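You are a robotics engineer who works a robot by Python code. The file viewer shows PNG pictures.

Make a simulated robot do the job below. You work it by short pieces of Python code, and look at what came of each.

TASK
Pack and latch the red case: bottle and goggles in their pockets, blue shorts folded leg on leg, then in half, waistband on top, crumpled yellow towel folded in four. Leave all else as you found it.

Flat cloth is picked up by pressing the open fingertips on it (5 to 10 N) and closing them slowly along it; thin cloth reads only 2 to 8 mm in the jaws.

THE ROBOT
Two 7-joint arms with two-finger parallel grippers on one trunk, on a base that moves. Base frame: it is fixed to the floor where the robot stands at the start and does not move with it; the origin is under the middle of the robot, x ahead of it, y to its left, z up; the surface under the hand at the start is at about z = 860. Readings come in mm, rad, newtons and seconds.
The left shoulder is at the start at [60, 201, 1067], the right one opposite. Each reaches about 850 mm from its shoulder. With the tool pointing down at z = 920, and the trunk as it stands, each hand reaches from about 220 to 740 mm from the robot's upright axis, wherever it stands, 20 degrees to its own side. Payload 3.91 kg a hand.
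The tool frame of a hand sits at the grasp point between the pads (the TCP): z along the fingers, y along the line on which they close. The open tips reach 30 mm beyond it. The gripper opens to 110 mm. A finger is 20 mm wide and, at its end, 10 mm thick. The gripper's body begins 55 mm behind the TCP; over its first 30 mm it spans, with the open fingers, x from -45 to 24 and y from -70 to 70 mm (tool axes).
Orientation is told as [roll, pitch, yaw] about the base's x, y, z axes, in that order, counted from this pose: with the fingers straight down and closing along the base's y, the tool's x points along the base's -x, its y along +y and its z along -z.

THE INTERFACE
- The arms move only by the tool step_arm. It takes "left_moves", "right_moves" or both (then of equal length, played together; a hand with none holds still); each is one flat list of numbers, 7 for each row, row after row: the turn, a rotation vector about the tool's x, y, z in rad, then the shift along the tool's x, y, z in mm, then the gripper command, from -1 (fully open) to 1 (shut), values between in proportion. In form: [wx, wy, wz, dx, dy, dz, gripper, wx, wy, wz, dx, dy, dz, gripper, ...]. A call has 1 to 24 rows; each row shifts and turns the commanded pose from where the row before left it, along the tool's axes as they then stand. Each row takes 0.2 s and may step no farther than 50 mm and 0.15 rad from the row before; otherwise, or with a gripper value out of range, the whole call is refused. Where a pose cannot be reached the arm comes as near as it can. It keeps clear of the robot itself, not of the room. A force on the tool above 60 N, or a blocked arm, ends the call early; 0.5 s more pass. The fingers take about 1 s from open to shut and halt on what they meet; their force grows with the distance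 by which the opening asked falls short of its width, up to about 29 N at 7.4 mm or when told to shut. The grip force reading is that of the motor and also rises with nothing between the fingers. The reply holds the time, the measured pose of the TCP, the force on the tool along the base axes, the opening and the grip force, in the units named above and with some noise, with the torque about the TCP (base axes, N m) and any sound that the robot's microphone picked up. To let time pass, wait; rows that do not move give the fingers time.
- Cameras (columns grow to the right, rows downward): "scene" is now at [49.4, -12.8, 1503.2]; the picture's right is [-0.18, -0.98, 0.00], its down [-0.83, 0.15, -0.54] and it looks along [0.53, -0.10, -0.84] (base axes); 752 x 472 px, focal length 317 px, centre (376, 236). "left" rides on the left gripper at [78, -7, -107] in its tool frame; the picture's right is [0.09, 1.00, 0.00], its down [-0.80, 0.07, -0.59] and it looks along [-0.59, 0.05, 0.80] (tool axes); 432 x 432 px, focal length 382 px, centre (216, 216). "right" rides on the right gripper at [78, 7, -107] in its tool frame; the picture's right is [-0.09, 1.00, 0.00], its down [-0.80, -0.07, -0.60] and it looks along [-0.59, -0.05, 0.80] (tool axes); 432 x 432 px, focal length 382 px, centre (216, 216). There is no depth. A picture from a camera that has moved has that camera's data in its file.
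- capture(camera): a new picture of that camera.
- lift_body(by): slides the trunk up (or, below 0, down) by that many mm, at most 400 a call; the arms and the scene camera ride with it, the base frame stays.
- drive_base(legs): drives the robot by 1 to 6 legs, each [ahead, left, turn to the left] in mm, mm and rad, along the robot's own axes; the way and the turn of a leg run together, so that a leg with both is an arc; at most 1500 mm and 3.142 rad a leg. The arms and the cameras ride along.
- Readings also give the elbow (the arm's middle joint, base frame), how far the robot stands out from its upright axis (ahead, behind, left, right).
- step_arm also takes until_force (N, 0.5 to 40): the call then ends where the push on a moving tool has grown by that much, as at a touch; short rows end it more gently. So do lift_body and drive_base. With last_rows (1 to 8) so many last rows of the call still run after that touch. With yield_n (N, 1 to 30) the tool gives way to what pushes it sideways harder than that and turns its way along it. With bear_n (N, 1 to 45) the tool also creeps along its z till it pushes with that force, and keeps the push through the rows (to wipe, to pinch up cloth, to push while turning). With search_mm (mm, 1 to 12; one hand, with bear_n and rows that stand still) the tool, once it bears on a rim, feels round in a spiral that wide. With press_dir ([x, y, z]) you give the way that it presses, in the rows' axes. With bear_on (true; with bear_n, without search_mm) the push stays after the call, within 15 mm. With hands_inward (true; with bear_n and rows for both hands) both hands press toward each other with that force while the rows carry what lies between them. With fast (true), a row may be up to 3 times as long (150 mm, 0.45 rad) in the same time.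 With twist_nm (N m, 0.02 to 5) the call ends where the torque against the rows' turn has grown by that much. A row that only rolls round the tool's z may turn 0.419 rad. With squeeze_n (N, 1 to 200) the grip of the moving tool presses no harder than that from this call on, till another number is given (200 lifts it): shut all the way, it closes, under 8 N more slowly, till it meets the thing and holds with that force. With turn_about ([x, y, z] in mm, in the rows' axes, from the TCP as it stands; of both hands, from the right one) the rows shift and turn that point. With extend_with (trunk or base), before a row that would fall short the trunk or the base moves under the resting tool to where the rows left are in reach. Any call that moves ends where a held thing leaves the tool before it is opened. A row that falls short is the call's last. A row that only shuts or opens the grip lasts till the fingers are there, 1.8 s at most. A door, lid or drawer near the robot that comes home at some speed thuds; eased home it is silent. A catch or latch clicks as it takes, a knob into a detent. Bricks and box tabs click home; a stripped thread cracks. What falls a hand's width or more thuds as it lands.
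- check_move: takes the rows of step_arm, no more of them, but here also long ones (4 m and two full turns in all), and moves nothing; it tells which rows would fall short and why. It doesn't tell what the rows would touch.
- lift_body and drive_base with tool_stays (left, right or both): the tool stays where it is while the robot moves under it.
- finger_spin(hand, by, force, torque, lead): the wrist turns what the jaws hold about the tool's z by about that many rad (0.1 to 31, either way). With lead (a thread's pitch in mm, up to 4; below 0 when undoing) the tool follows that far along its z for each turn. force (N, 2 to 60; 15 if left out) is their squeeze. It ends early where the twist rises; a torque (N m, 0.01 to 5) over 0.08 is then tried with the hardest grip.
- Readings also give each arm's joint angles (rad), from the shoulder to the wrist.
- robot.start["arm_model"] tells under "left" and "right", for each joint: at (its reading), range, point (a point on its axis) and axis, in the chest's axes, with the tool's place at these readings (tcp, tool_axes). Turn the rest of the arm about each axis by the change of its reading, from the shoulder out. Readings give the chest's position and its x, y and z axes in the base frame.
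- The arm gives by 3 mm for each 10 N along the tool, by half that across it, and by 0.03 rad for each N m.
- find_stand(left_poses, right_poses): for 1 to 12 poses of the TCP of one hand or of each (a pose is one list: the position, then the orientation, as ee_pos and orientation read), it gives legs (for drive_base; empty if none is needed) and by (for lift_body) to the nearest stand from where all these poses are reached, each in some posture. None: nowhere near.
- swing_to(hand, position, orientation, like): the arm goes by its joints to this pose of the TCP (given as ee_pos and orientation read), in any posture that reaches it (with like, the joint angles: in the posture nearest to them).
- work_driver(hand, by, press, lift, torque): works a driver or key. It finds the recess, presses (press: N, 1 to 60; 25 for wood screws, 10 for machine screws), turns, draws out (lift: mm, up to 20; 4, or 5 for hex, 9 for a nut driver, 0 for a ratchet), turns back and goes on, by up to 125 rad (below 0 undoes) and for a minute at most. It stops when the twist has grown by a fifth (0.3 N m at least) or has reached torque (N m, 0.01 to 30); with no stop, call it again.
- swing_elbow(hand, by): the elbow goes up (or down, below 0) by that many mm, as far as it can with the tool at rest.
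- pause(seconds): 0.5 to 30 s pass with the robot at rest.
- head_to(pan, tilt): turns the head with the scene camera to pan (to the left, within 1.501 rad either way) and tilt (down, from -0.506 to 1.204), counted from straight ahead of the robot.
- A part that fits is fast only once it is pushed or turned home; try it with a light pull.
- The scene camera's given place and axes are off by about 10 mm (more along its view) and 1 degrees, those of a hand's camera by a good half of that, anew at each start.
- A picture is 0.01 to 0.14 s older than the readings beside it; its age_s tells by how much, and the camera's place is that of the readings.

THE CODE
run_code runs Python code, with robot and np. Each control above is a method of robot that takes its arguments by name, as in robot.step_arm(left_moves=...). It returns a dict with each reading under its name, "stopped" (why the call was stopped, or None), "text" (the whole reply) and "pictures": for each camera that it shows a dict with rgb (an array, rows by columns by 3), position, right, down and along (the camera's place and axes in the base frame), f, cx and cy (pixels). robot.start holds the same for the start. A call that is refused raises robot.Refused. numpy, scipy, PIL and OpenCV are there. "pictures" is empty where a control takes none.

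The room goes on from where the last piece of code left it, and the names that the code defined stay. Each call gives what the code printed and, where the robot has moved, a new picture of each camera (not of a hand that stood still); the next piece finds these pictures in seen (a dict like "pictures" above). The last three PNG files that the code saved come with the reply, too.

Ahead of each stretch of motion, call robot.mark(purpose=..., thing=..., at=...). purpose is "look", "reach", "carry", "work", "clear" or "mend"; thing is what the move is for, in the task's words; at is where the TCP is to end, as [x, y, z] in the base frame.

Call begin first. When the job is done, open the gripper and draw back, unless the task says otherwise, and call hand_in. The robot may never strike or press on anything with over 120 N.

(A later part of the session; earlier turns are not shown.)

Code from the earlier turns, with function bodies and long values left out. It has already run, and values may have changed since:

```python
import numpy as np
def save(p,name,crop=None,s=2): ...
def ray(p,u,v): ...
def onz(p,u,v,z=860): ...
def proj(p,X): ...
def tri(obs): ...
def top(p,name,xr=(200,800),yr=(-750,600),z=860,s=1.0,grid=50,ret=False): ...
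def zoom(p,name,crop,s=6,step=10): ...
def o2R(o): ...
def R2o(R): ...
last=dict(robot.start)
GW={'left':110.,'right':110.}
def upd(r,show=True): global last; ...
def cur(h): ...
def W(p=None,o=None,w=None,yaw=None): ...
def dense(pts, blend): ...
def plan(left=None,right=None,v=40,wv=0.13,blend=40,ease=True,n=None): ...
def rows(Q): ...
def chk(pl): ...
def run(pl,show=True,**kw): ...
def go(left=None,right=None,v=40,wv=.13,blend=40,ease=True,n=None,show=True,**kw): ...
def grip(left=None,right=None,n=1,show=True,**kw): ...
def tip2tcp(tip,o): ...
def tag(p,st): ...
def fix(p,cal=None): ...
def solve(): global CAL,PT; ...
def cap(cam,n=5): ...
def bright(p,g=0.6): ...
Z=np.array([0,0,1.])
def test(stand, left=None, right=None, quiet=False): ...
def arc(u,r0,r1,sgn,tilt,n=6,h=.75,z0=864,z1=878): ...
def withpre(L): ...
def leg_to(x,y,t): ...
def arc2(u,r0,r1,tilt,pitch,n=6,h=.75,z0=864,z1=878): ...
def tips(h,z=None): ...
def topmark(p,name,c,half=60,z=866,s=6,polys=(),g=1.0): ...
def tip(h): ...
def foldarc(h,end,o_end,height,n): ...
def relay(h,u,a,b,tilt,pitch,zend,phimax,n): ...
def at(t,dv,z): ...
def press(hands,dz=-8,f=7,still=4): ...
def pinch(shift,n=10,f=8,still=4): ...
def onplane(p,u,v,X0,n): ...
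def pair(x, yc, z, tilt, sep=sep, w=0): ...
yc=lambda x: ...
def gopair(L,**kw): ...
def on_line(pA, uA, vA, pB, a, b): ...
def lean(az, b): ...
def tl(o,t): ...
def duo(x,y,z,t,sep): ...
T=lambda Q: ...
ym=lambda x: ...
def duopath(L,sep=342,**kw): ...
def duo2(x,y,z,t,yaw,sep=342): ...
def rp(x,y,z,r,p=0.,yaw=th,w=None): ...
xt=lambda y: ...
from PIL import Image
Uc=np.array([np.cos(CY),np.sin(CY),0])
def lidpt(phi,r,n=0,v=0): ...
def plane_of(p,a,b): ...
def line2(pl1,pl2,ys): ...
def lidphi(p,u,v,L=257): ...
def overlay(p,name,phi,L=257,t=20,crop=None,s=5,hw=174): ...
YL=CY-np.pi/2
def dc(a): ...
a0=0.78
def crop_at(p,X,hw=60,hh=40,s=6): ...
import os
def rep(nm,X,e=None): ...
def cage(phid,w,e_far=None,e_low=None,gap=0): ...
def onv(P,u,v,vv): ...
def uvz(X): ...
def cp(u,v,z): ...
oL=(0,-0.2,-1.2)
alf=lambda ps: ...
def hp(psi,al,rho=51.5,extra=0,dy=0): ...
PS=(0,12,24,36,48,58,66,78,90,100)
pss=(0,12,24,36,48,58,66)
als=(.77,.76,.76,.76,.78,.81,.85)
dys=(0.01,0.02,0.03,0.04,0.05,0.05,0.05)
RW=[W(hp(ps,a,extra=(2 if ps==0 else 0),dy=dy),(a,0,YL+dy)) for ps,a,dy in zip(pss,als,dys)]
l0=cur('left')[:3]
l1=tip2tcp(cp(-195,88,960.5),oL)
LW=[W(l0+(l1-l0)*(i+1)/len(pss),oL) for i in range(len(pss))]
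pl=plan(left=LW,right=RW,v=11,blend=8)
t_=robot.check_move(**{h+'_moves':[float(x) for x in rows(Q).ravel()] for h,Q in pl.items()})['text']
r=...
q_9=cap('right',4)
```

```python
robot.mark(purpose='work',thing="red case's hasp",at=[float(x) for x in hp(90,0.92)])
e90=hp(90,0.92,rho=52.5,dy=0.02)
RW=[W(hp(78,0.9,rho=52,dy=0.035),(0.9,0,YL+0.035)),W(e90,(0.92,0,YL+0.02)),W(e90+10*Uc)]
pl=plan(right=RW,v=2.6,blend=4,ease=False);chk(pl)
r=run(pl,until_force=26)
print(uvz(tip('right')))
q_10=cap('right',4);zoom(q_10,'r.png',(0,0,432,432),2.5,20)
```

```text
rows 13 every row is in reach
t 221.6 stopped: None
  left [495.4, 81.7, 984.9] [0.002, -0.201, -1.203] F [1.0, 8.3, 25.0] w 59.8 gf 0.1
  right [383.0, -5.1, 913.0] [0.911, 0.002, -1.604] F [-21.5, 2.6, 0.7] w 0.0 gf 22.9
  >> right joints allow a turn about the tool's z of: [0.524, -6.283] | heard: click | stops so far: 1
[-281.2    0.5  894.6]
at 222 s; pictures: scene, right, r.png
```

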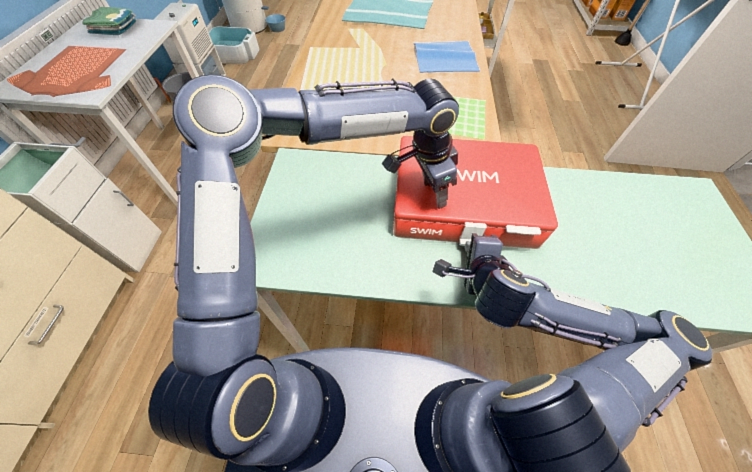

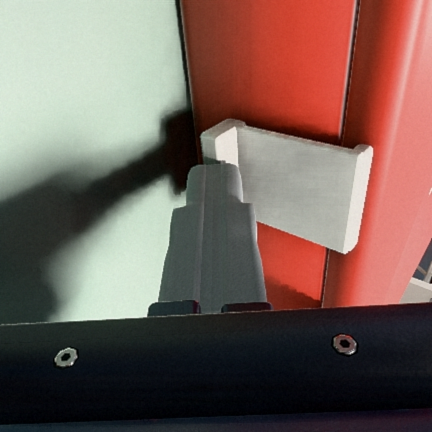

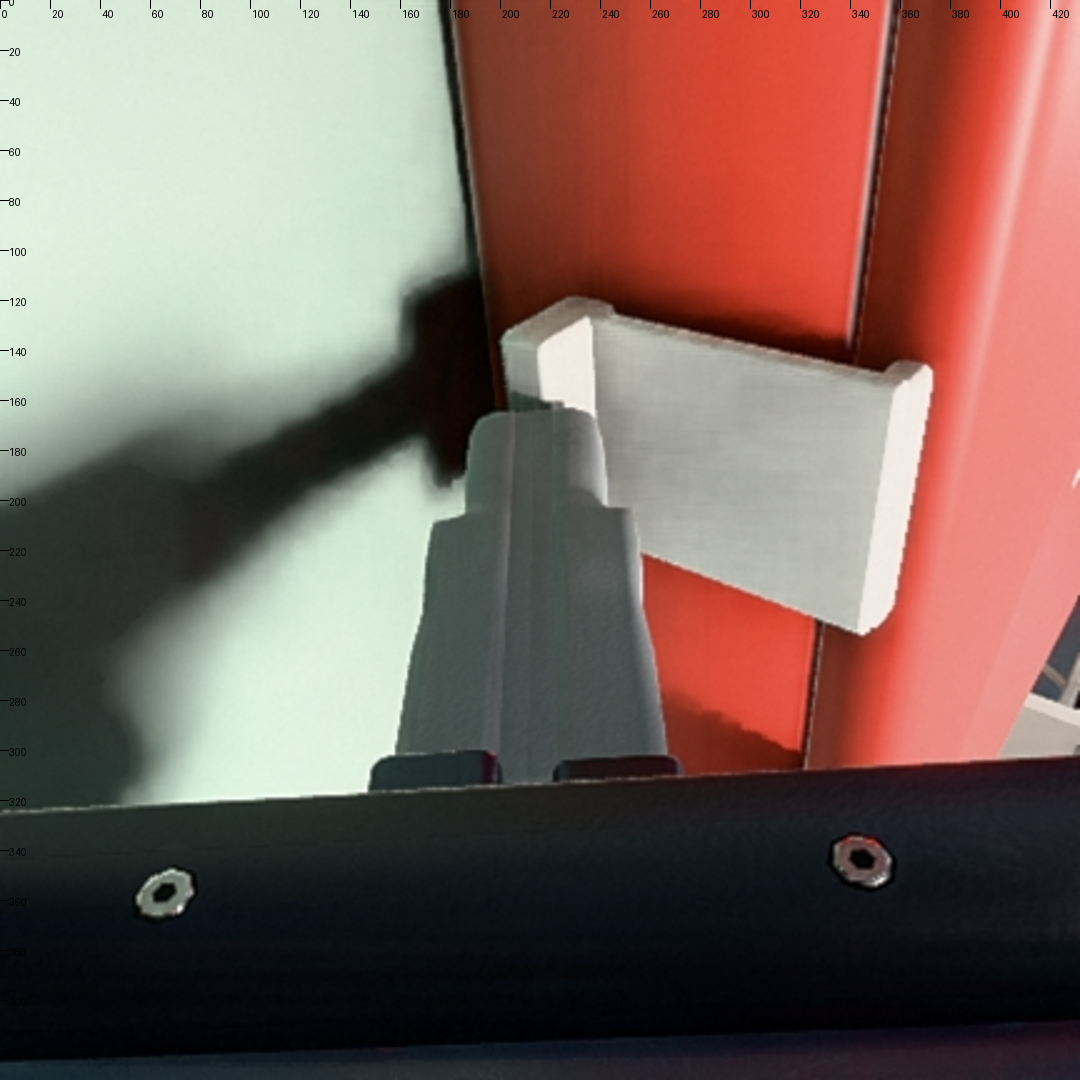

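```python
oR2=(0.88,0,YL+0.02)
under=tip2tcp(cp(-269,-100,925),oR2)
robot.mark(purpose='clear',thing="red case's hasp",at=[float(x) for x in tip2tcp(cp(-297,-12,903),oR2)])
go(right=[W(tip2tcp(cp(-297,-12,903),oR2),oR2)],n=3,ease=False)
restL=np.array([420.,320,1100])
robot.mark(purpose='reach',thing="lid's tab, to check the latch; left hand draws back",at=[float(x) for x in under])
l0=cur('left')[:3]
LW=[W(l0+np.array([-3,8,45]),oL,w=64),W((460,200,1085),(0,-0.15,-0.9),w=90),W(restL,(0,-0.1,-0.6),w=110)]
RW=[W(tip2tcp(cp(-296,-45,908),oR2),oR2),W(tip2tcp(cp(-284,-92,919),oR2)),W(under)]
pl=plan(left=LW,right=RW,v=34,blend=20);chk(pl);run(pl)
q_11=cap('right',4);zoom(q_11,'r.png',(0,0,432,432),2.2,20)
p_s11=cap('scene',5);zoom(p_s11,'z.png',(380,130,620,270),6)
print(uvz(tip('right')))
```

```text
t 223.3 stopped: None
  left [495.5, 81.5, 984.9] [0.0, -0.197, -1.203] F [-2.8, 7.7, 26.3] w 59.8 gf 0.1
  right [378.2, -19.5, 920.1] [0.894, 0.0, -1.597] F [0.0, 1.4, -1.9] w 0.0 gf 22.9
  >> right joints allow a turn about the tool's z of: [0.524, -6.283] | stops so far: 1
rows 11 every row is in reach
t 226.5 stopped: None
  left [419.9, 318.1, 1086.7] [-0.003, -0.103, -0.599] F [0.0, 0.3, -0.1] w 108.5 gf 0.1
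  right [389.8, -105.7, 944.2] [0.873, 0.0, -1.606] F [0.2, 1.2, -1.3] w 0.0 gf 22.6
  >> left joints allow a turn about the tool's z of: [3.665, -2.967] | right joints allow a turn about the tool's z of: [0.873, -6.283] | stops so far: 1
[-269.9  -99.7  924.9]
at 227 s; pictures: scene, right, left, r.png, z.png
```

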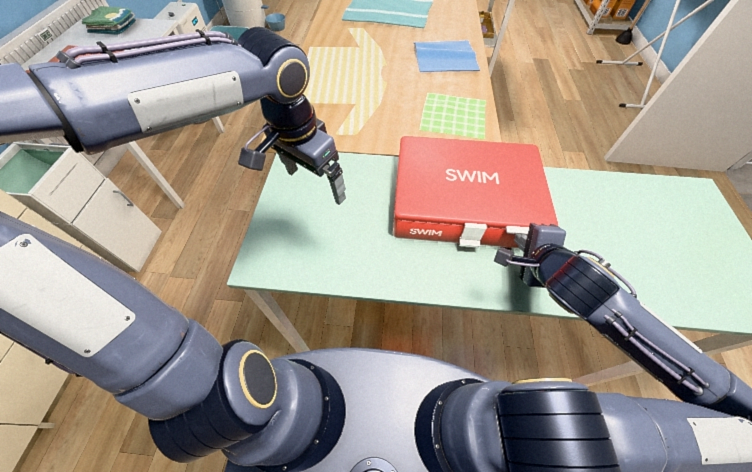

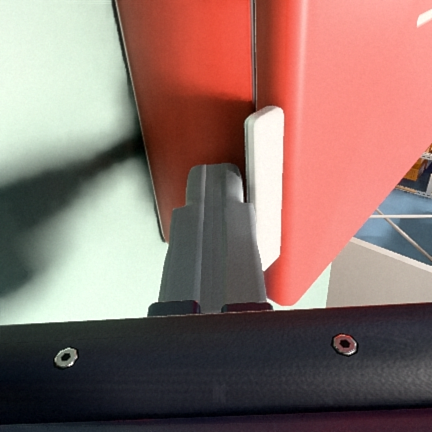

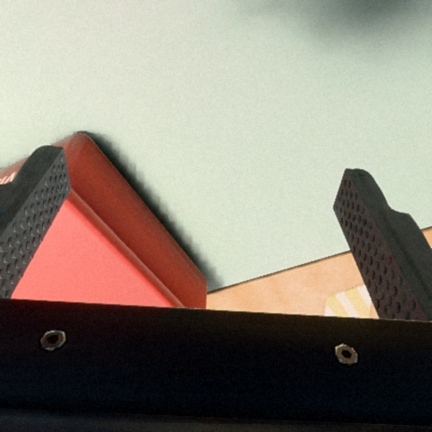

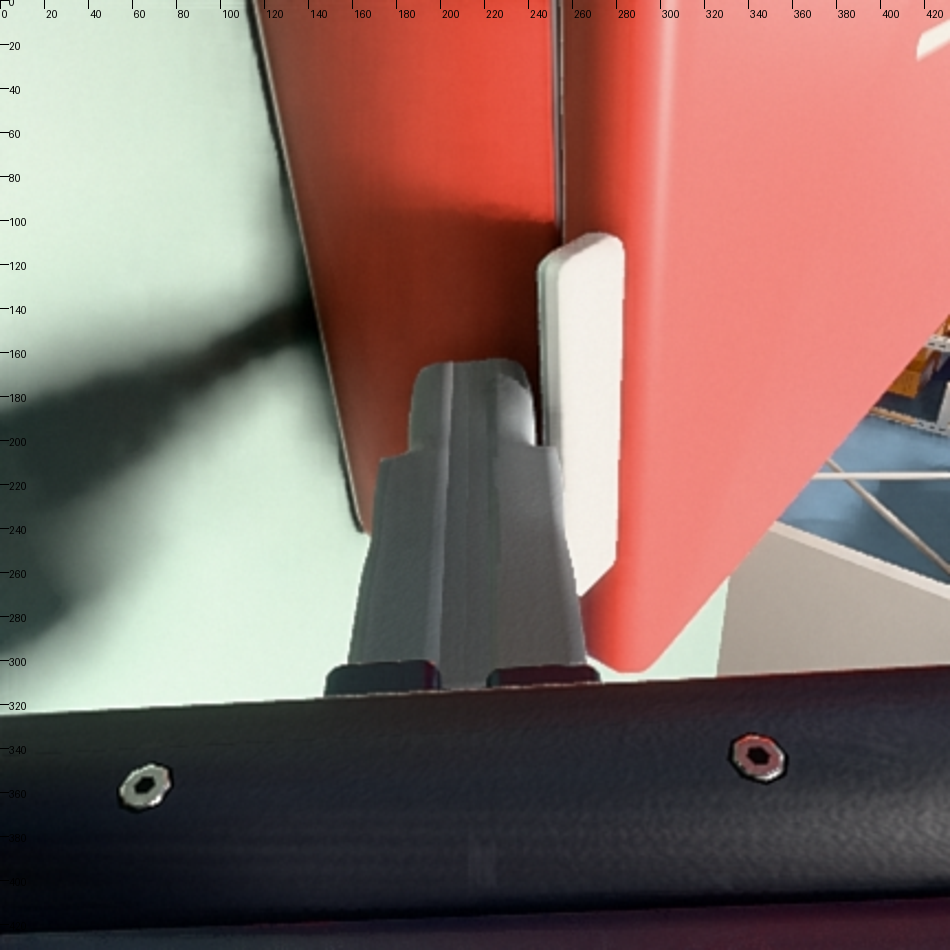

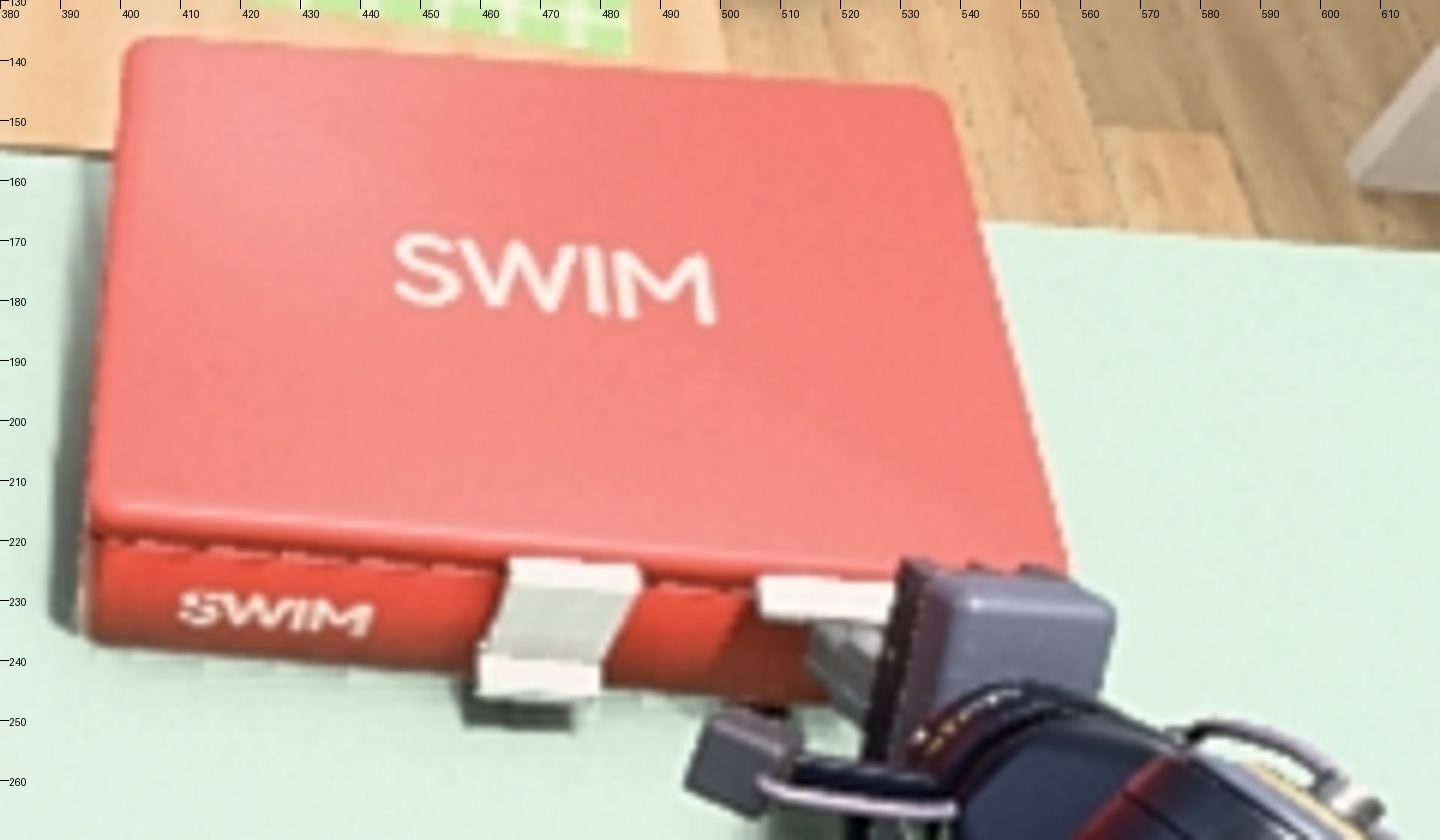

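```python
c0=cur('right')[:3];F0=np.array(last['right_wrist_force'])
robot.mark(purpose='work',thing="red case's lid, light pull to check the latch",at=[float(x) for x in c0+8*Z])
r=go(right=[W(c0+12*Z)],n=8,ease=False,until_force=4.5)
print('rise',np.round(np.array(last['right_ee_pos'])-c0,1),'dF',np.array(last['right_wrist_force'])-F0)
q_12=cap('right',4);zoom(q_12,'r.png',(0,0,432,432),2.2,20)
```

```text
t 228.6 stopped: stopped in row 8 (right hand): the force on the tool changed by as much as was asked; the commanded pose now lies on the row's line, as far along as the tool got
  left [419.9, 317.8, 1086.6] [-0.003, -0.103, -0.599] F [0.2, 0.1, -0.2] w 108.5 gf 0.0
  right [389.3, -105.7, 951.7] [0.871, 0.0, -1.606] F [-0.2, -0.2, -3.1] w 0.0 gf 22.9
  >> right joints allow a turn about the tool's z of: [0.873, -6.283] | stops so far: 1 | stopped in row 8 (right hand): the force on the tool changed by as much as was asked; the commanded pose now lies on the row's line, as far along as the tool got
rise [-0.5  0.   7.5] dF [-0.4 -1.4 -1.8]
at 229 s; pictures: scene, right, r.png
```

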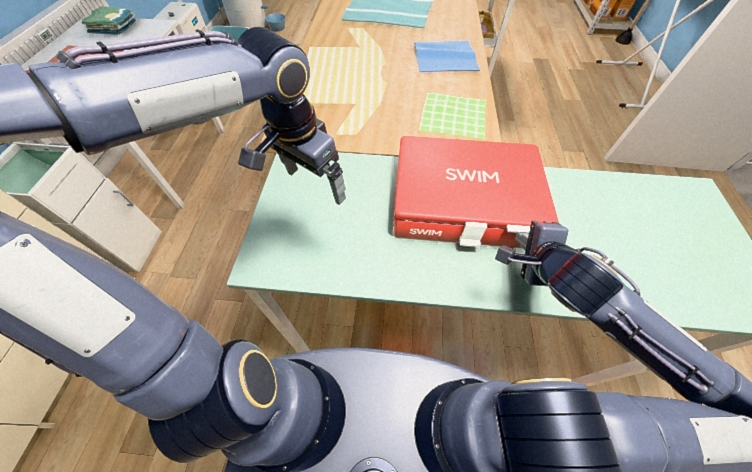

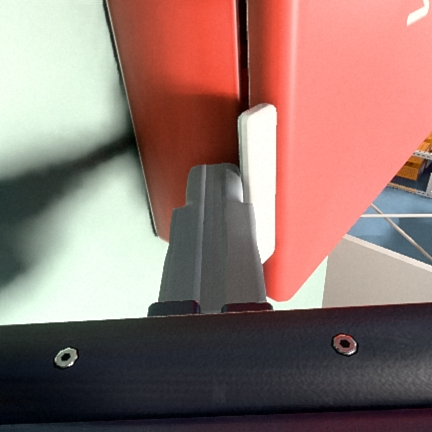

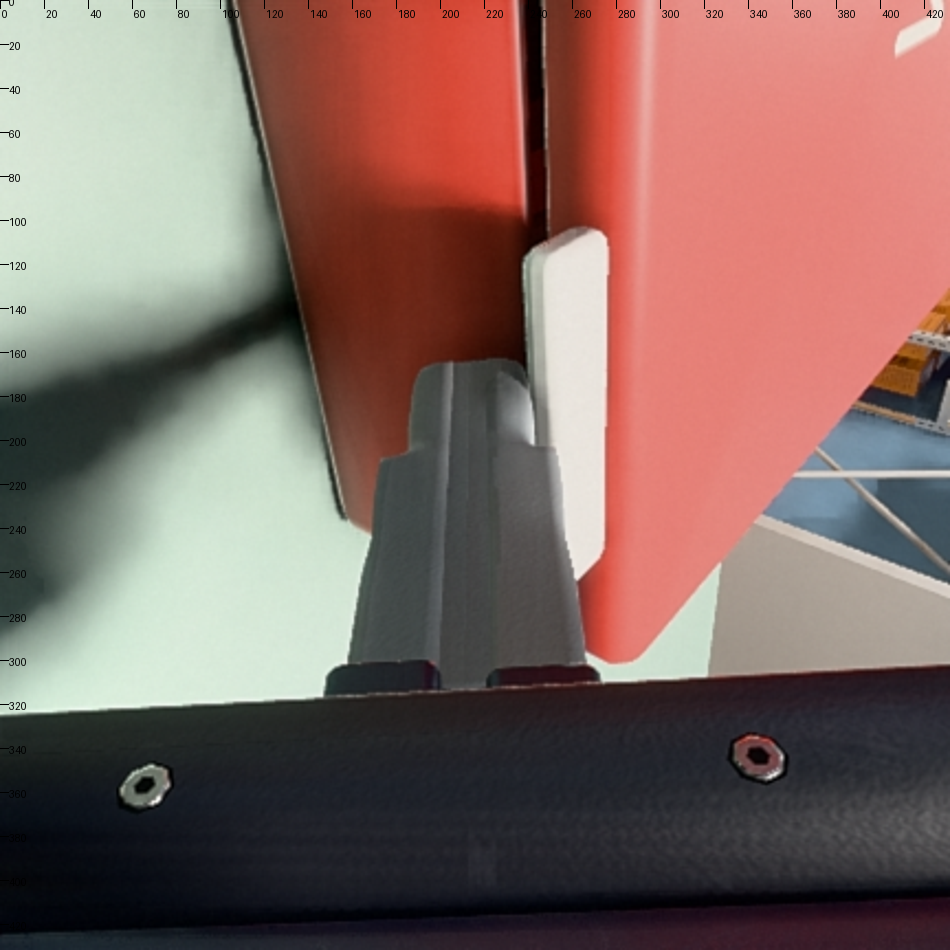

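```python
R_=o2R(cur('right')[3:6]);up=R_.T@Z
row=lambda dz:[0,0,0]+[float(x) for x in up*dz]+[1.]
r=upd(robot.step_arm(right_moves=row(1.5)+row(1.5)+row(0)+row(0)+row(0)))
print('rise',np.round(np.array(last['right_ee_pos'])-c0,1),'dF',np.array(last['right_wrist_force'])-F0)
q_13=cap('right',4)
M=Image.new('RGB',(1350,750))
for i,Q_ in enumerate((q_11,q_12,q_13)):
    zoom(Q_,'tmp.png',(100,0,280,300),2.5,20);M.paste(Image.open('tmp.png'),(450*i,0))
os.remove('tmp.png');M.save('m.png')
```

```text
t 229.6 stopped: None
  left [420.0, 317.9, 1086.7] [-0.003, -0.103, -0.599] F [0.0, 0.2, -0.3] w 108.5 gf 0.1
  right [389.6, -105.3, 953.8] [0.869, 0.002, -1.606] F [0.3, 1.2, -6.7] w 0.0 gf 23.1
  >> right joints allow a turn about the tool's z of: [0.873, -6.283] | stops so far: 1
rise [-0.2  0.4  9.6] dF [ 0.1  0.  -5.4]
at 230 s; pictures: scene, m.png
```

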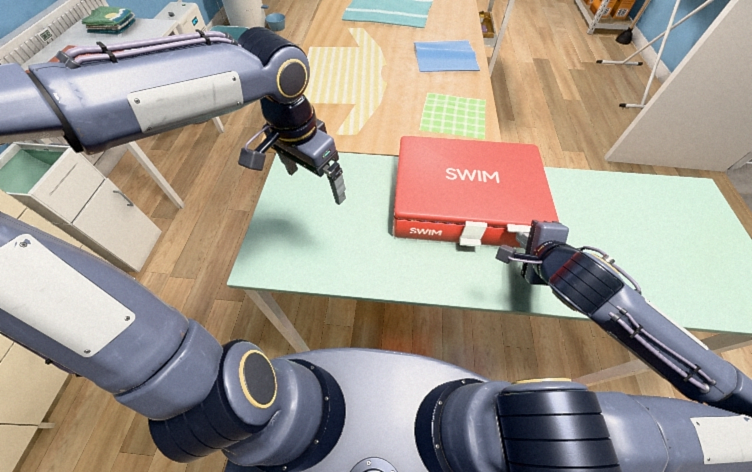

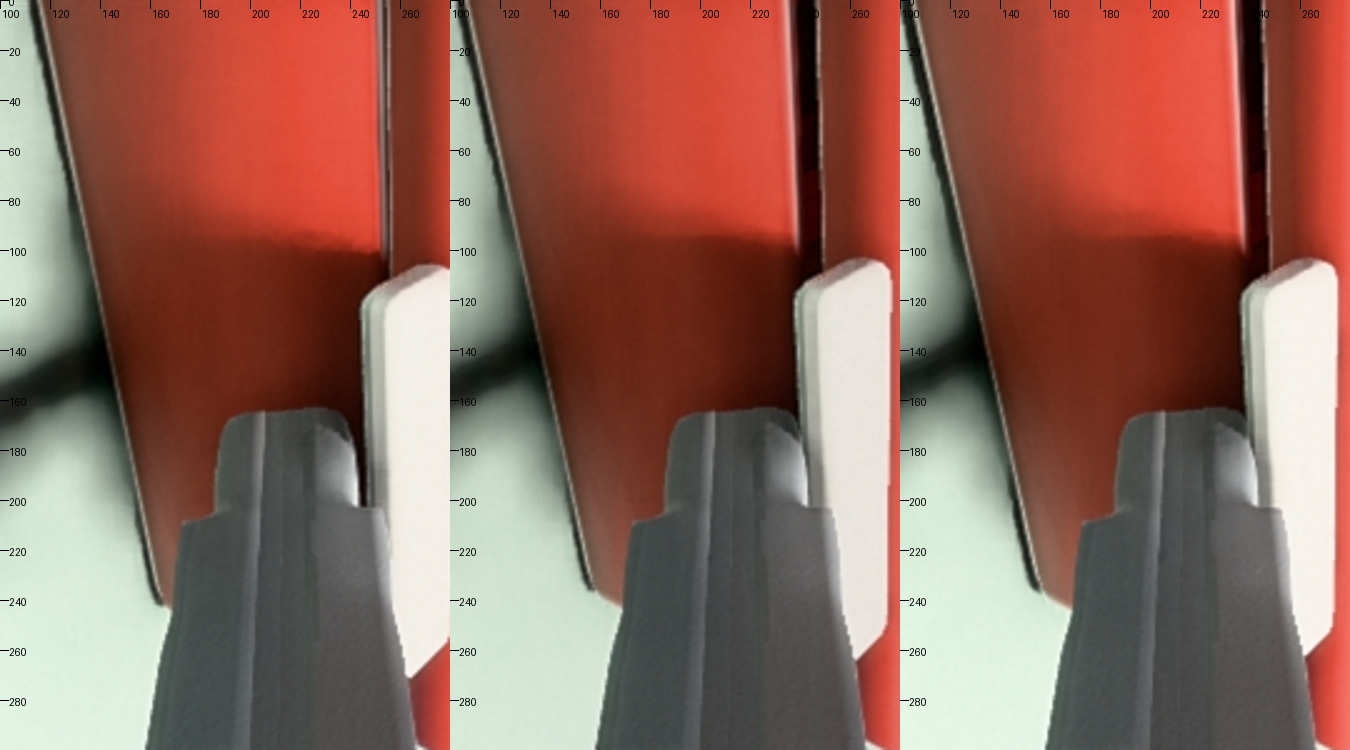

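```python
restR=np.array([385.,-215,1085])
robot.mark(purpose='clear',thing='red case',at=[float(x) for x in restR])
go(right=[W(c0)],n=8,ease=False)
pl=plan(right=[W(tip2tcp(cp(-297,-112,935),oR2),oR2,w=0),W(tip2tcp(cp(-305,-155,1000),(0.7,0,-1.4)),(0.7,0,-1.4),w=36),W(restR,(0.45,0,-1.1),w=110)],v=30,blend=18)
chk(pl);run(pl)
p_f=cap('scene',6);zoom(p_f,'z.png',(380,120,620,270),6)
Image.fromarray(p_f['rgb']).resize((1504,944),Image.LANCZOS).save('s.png')
```

```text
t 231.6 stopped: None
  left [420.1, 318.0, 1086.5] [-0.003, -0.103, -0.599] F [-0.1, 0.0, -0.2] w 108.5 gf 0.0
  right [389.5, -106.5, 945.0] [0.873, 0.0, -1.606] F [0.3, 1.5, -1.5] w 0.0 gf 22.7
  >> right joints allow a turn about the tool's z of: [0.873, -6.283] | stops so far: 1
rows 9 every row is in reach
t 233.7 stopped: None
  left [420.0, 317.8, 1086.5] [-0.003, -0.103, -0.599] F [0.1, 0.3, -0.3] w 108.5 gf 0.2
  right [384.6, -214.7, 1085.4] [0.454, 0.0, -1.1] F [0.4, 0.6, -1.0] w 110.0 gf 0.1
  >> right joints allow a turn about the tool's z of: [2.443, -4.538] | stops so far: 1
at 234 s; pictures: scene, right, z.png, s.png
```

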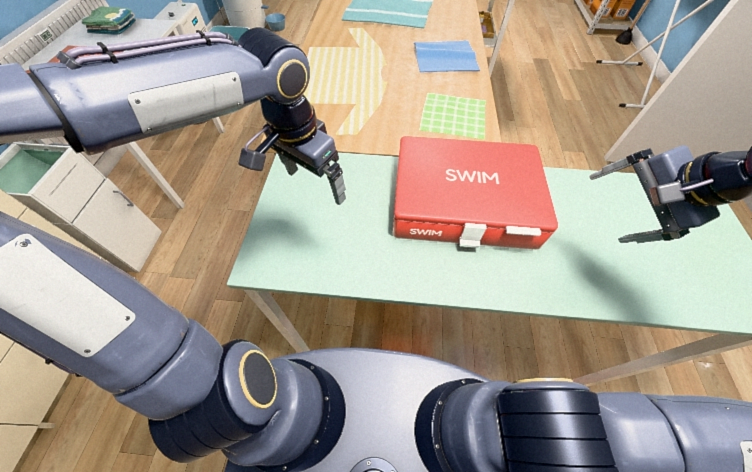

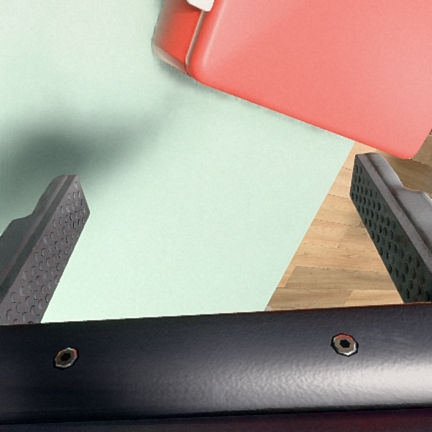

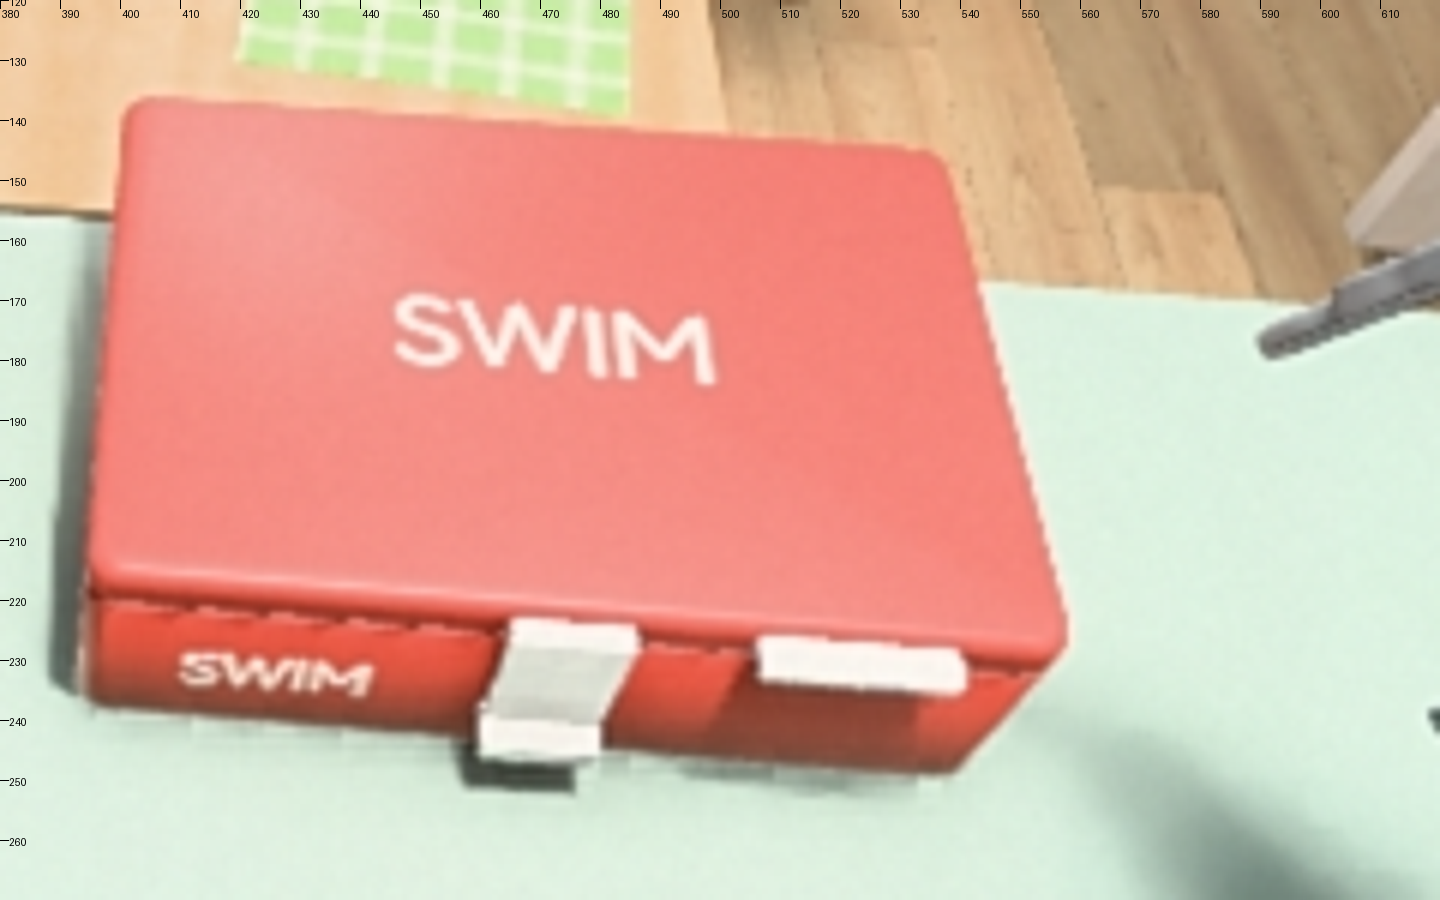

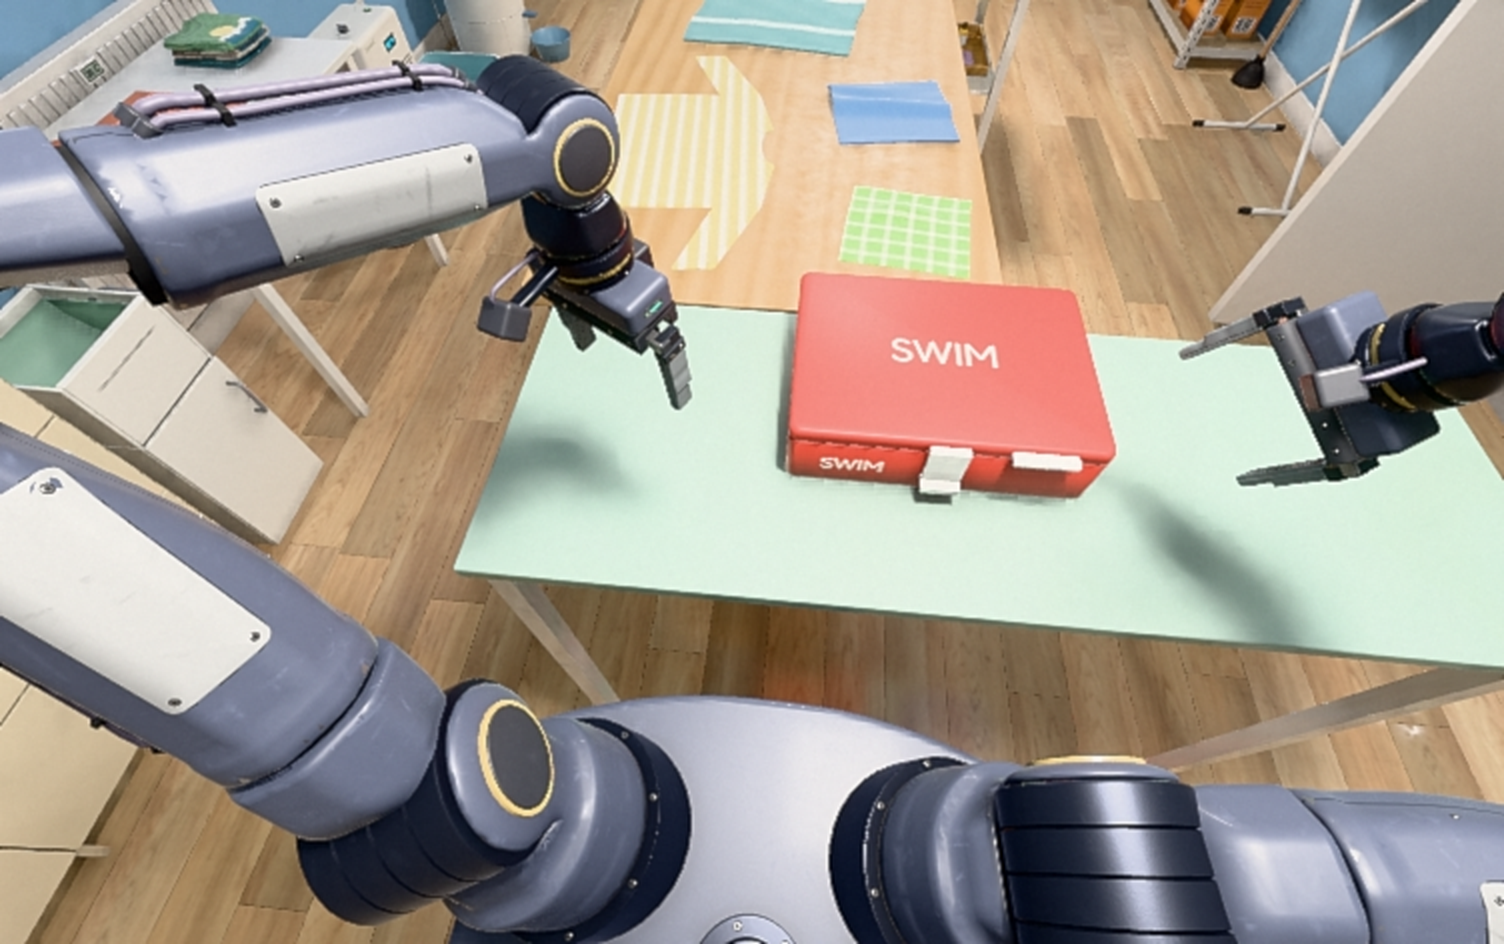

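Request:
hand_in()

```text
Handed in.
```

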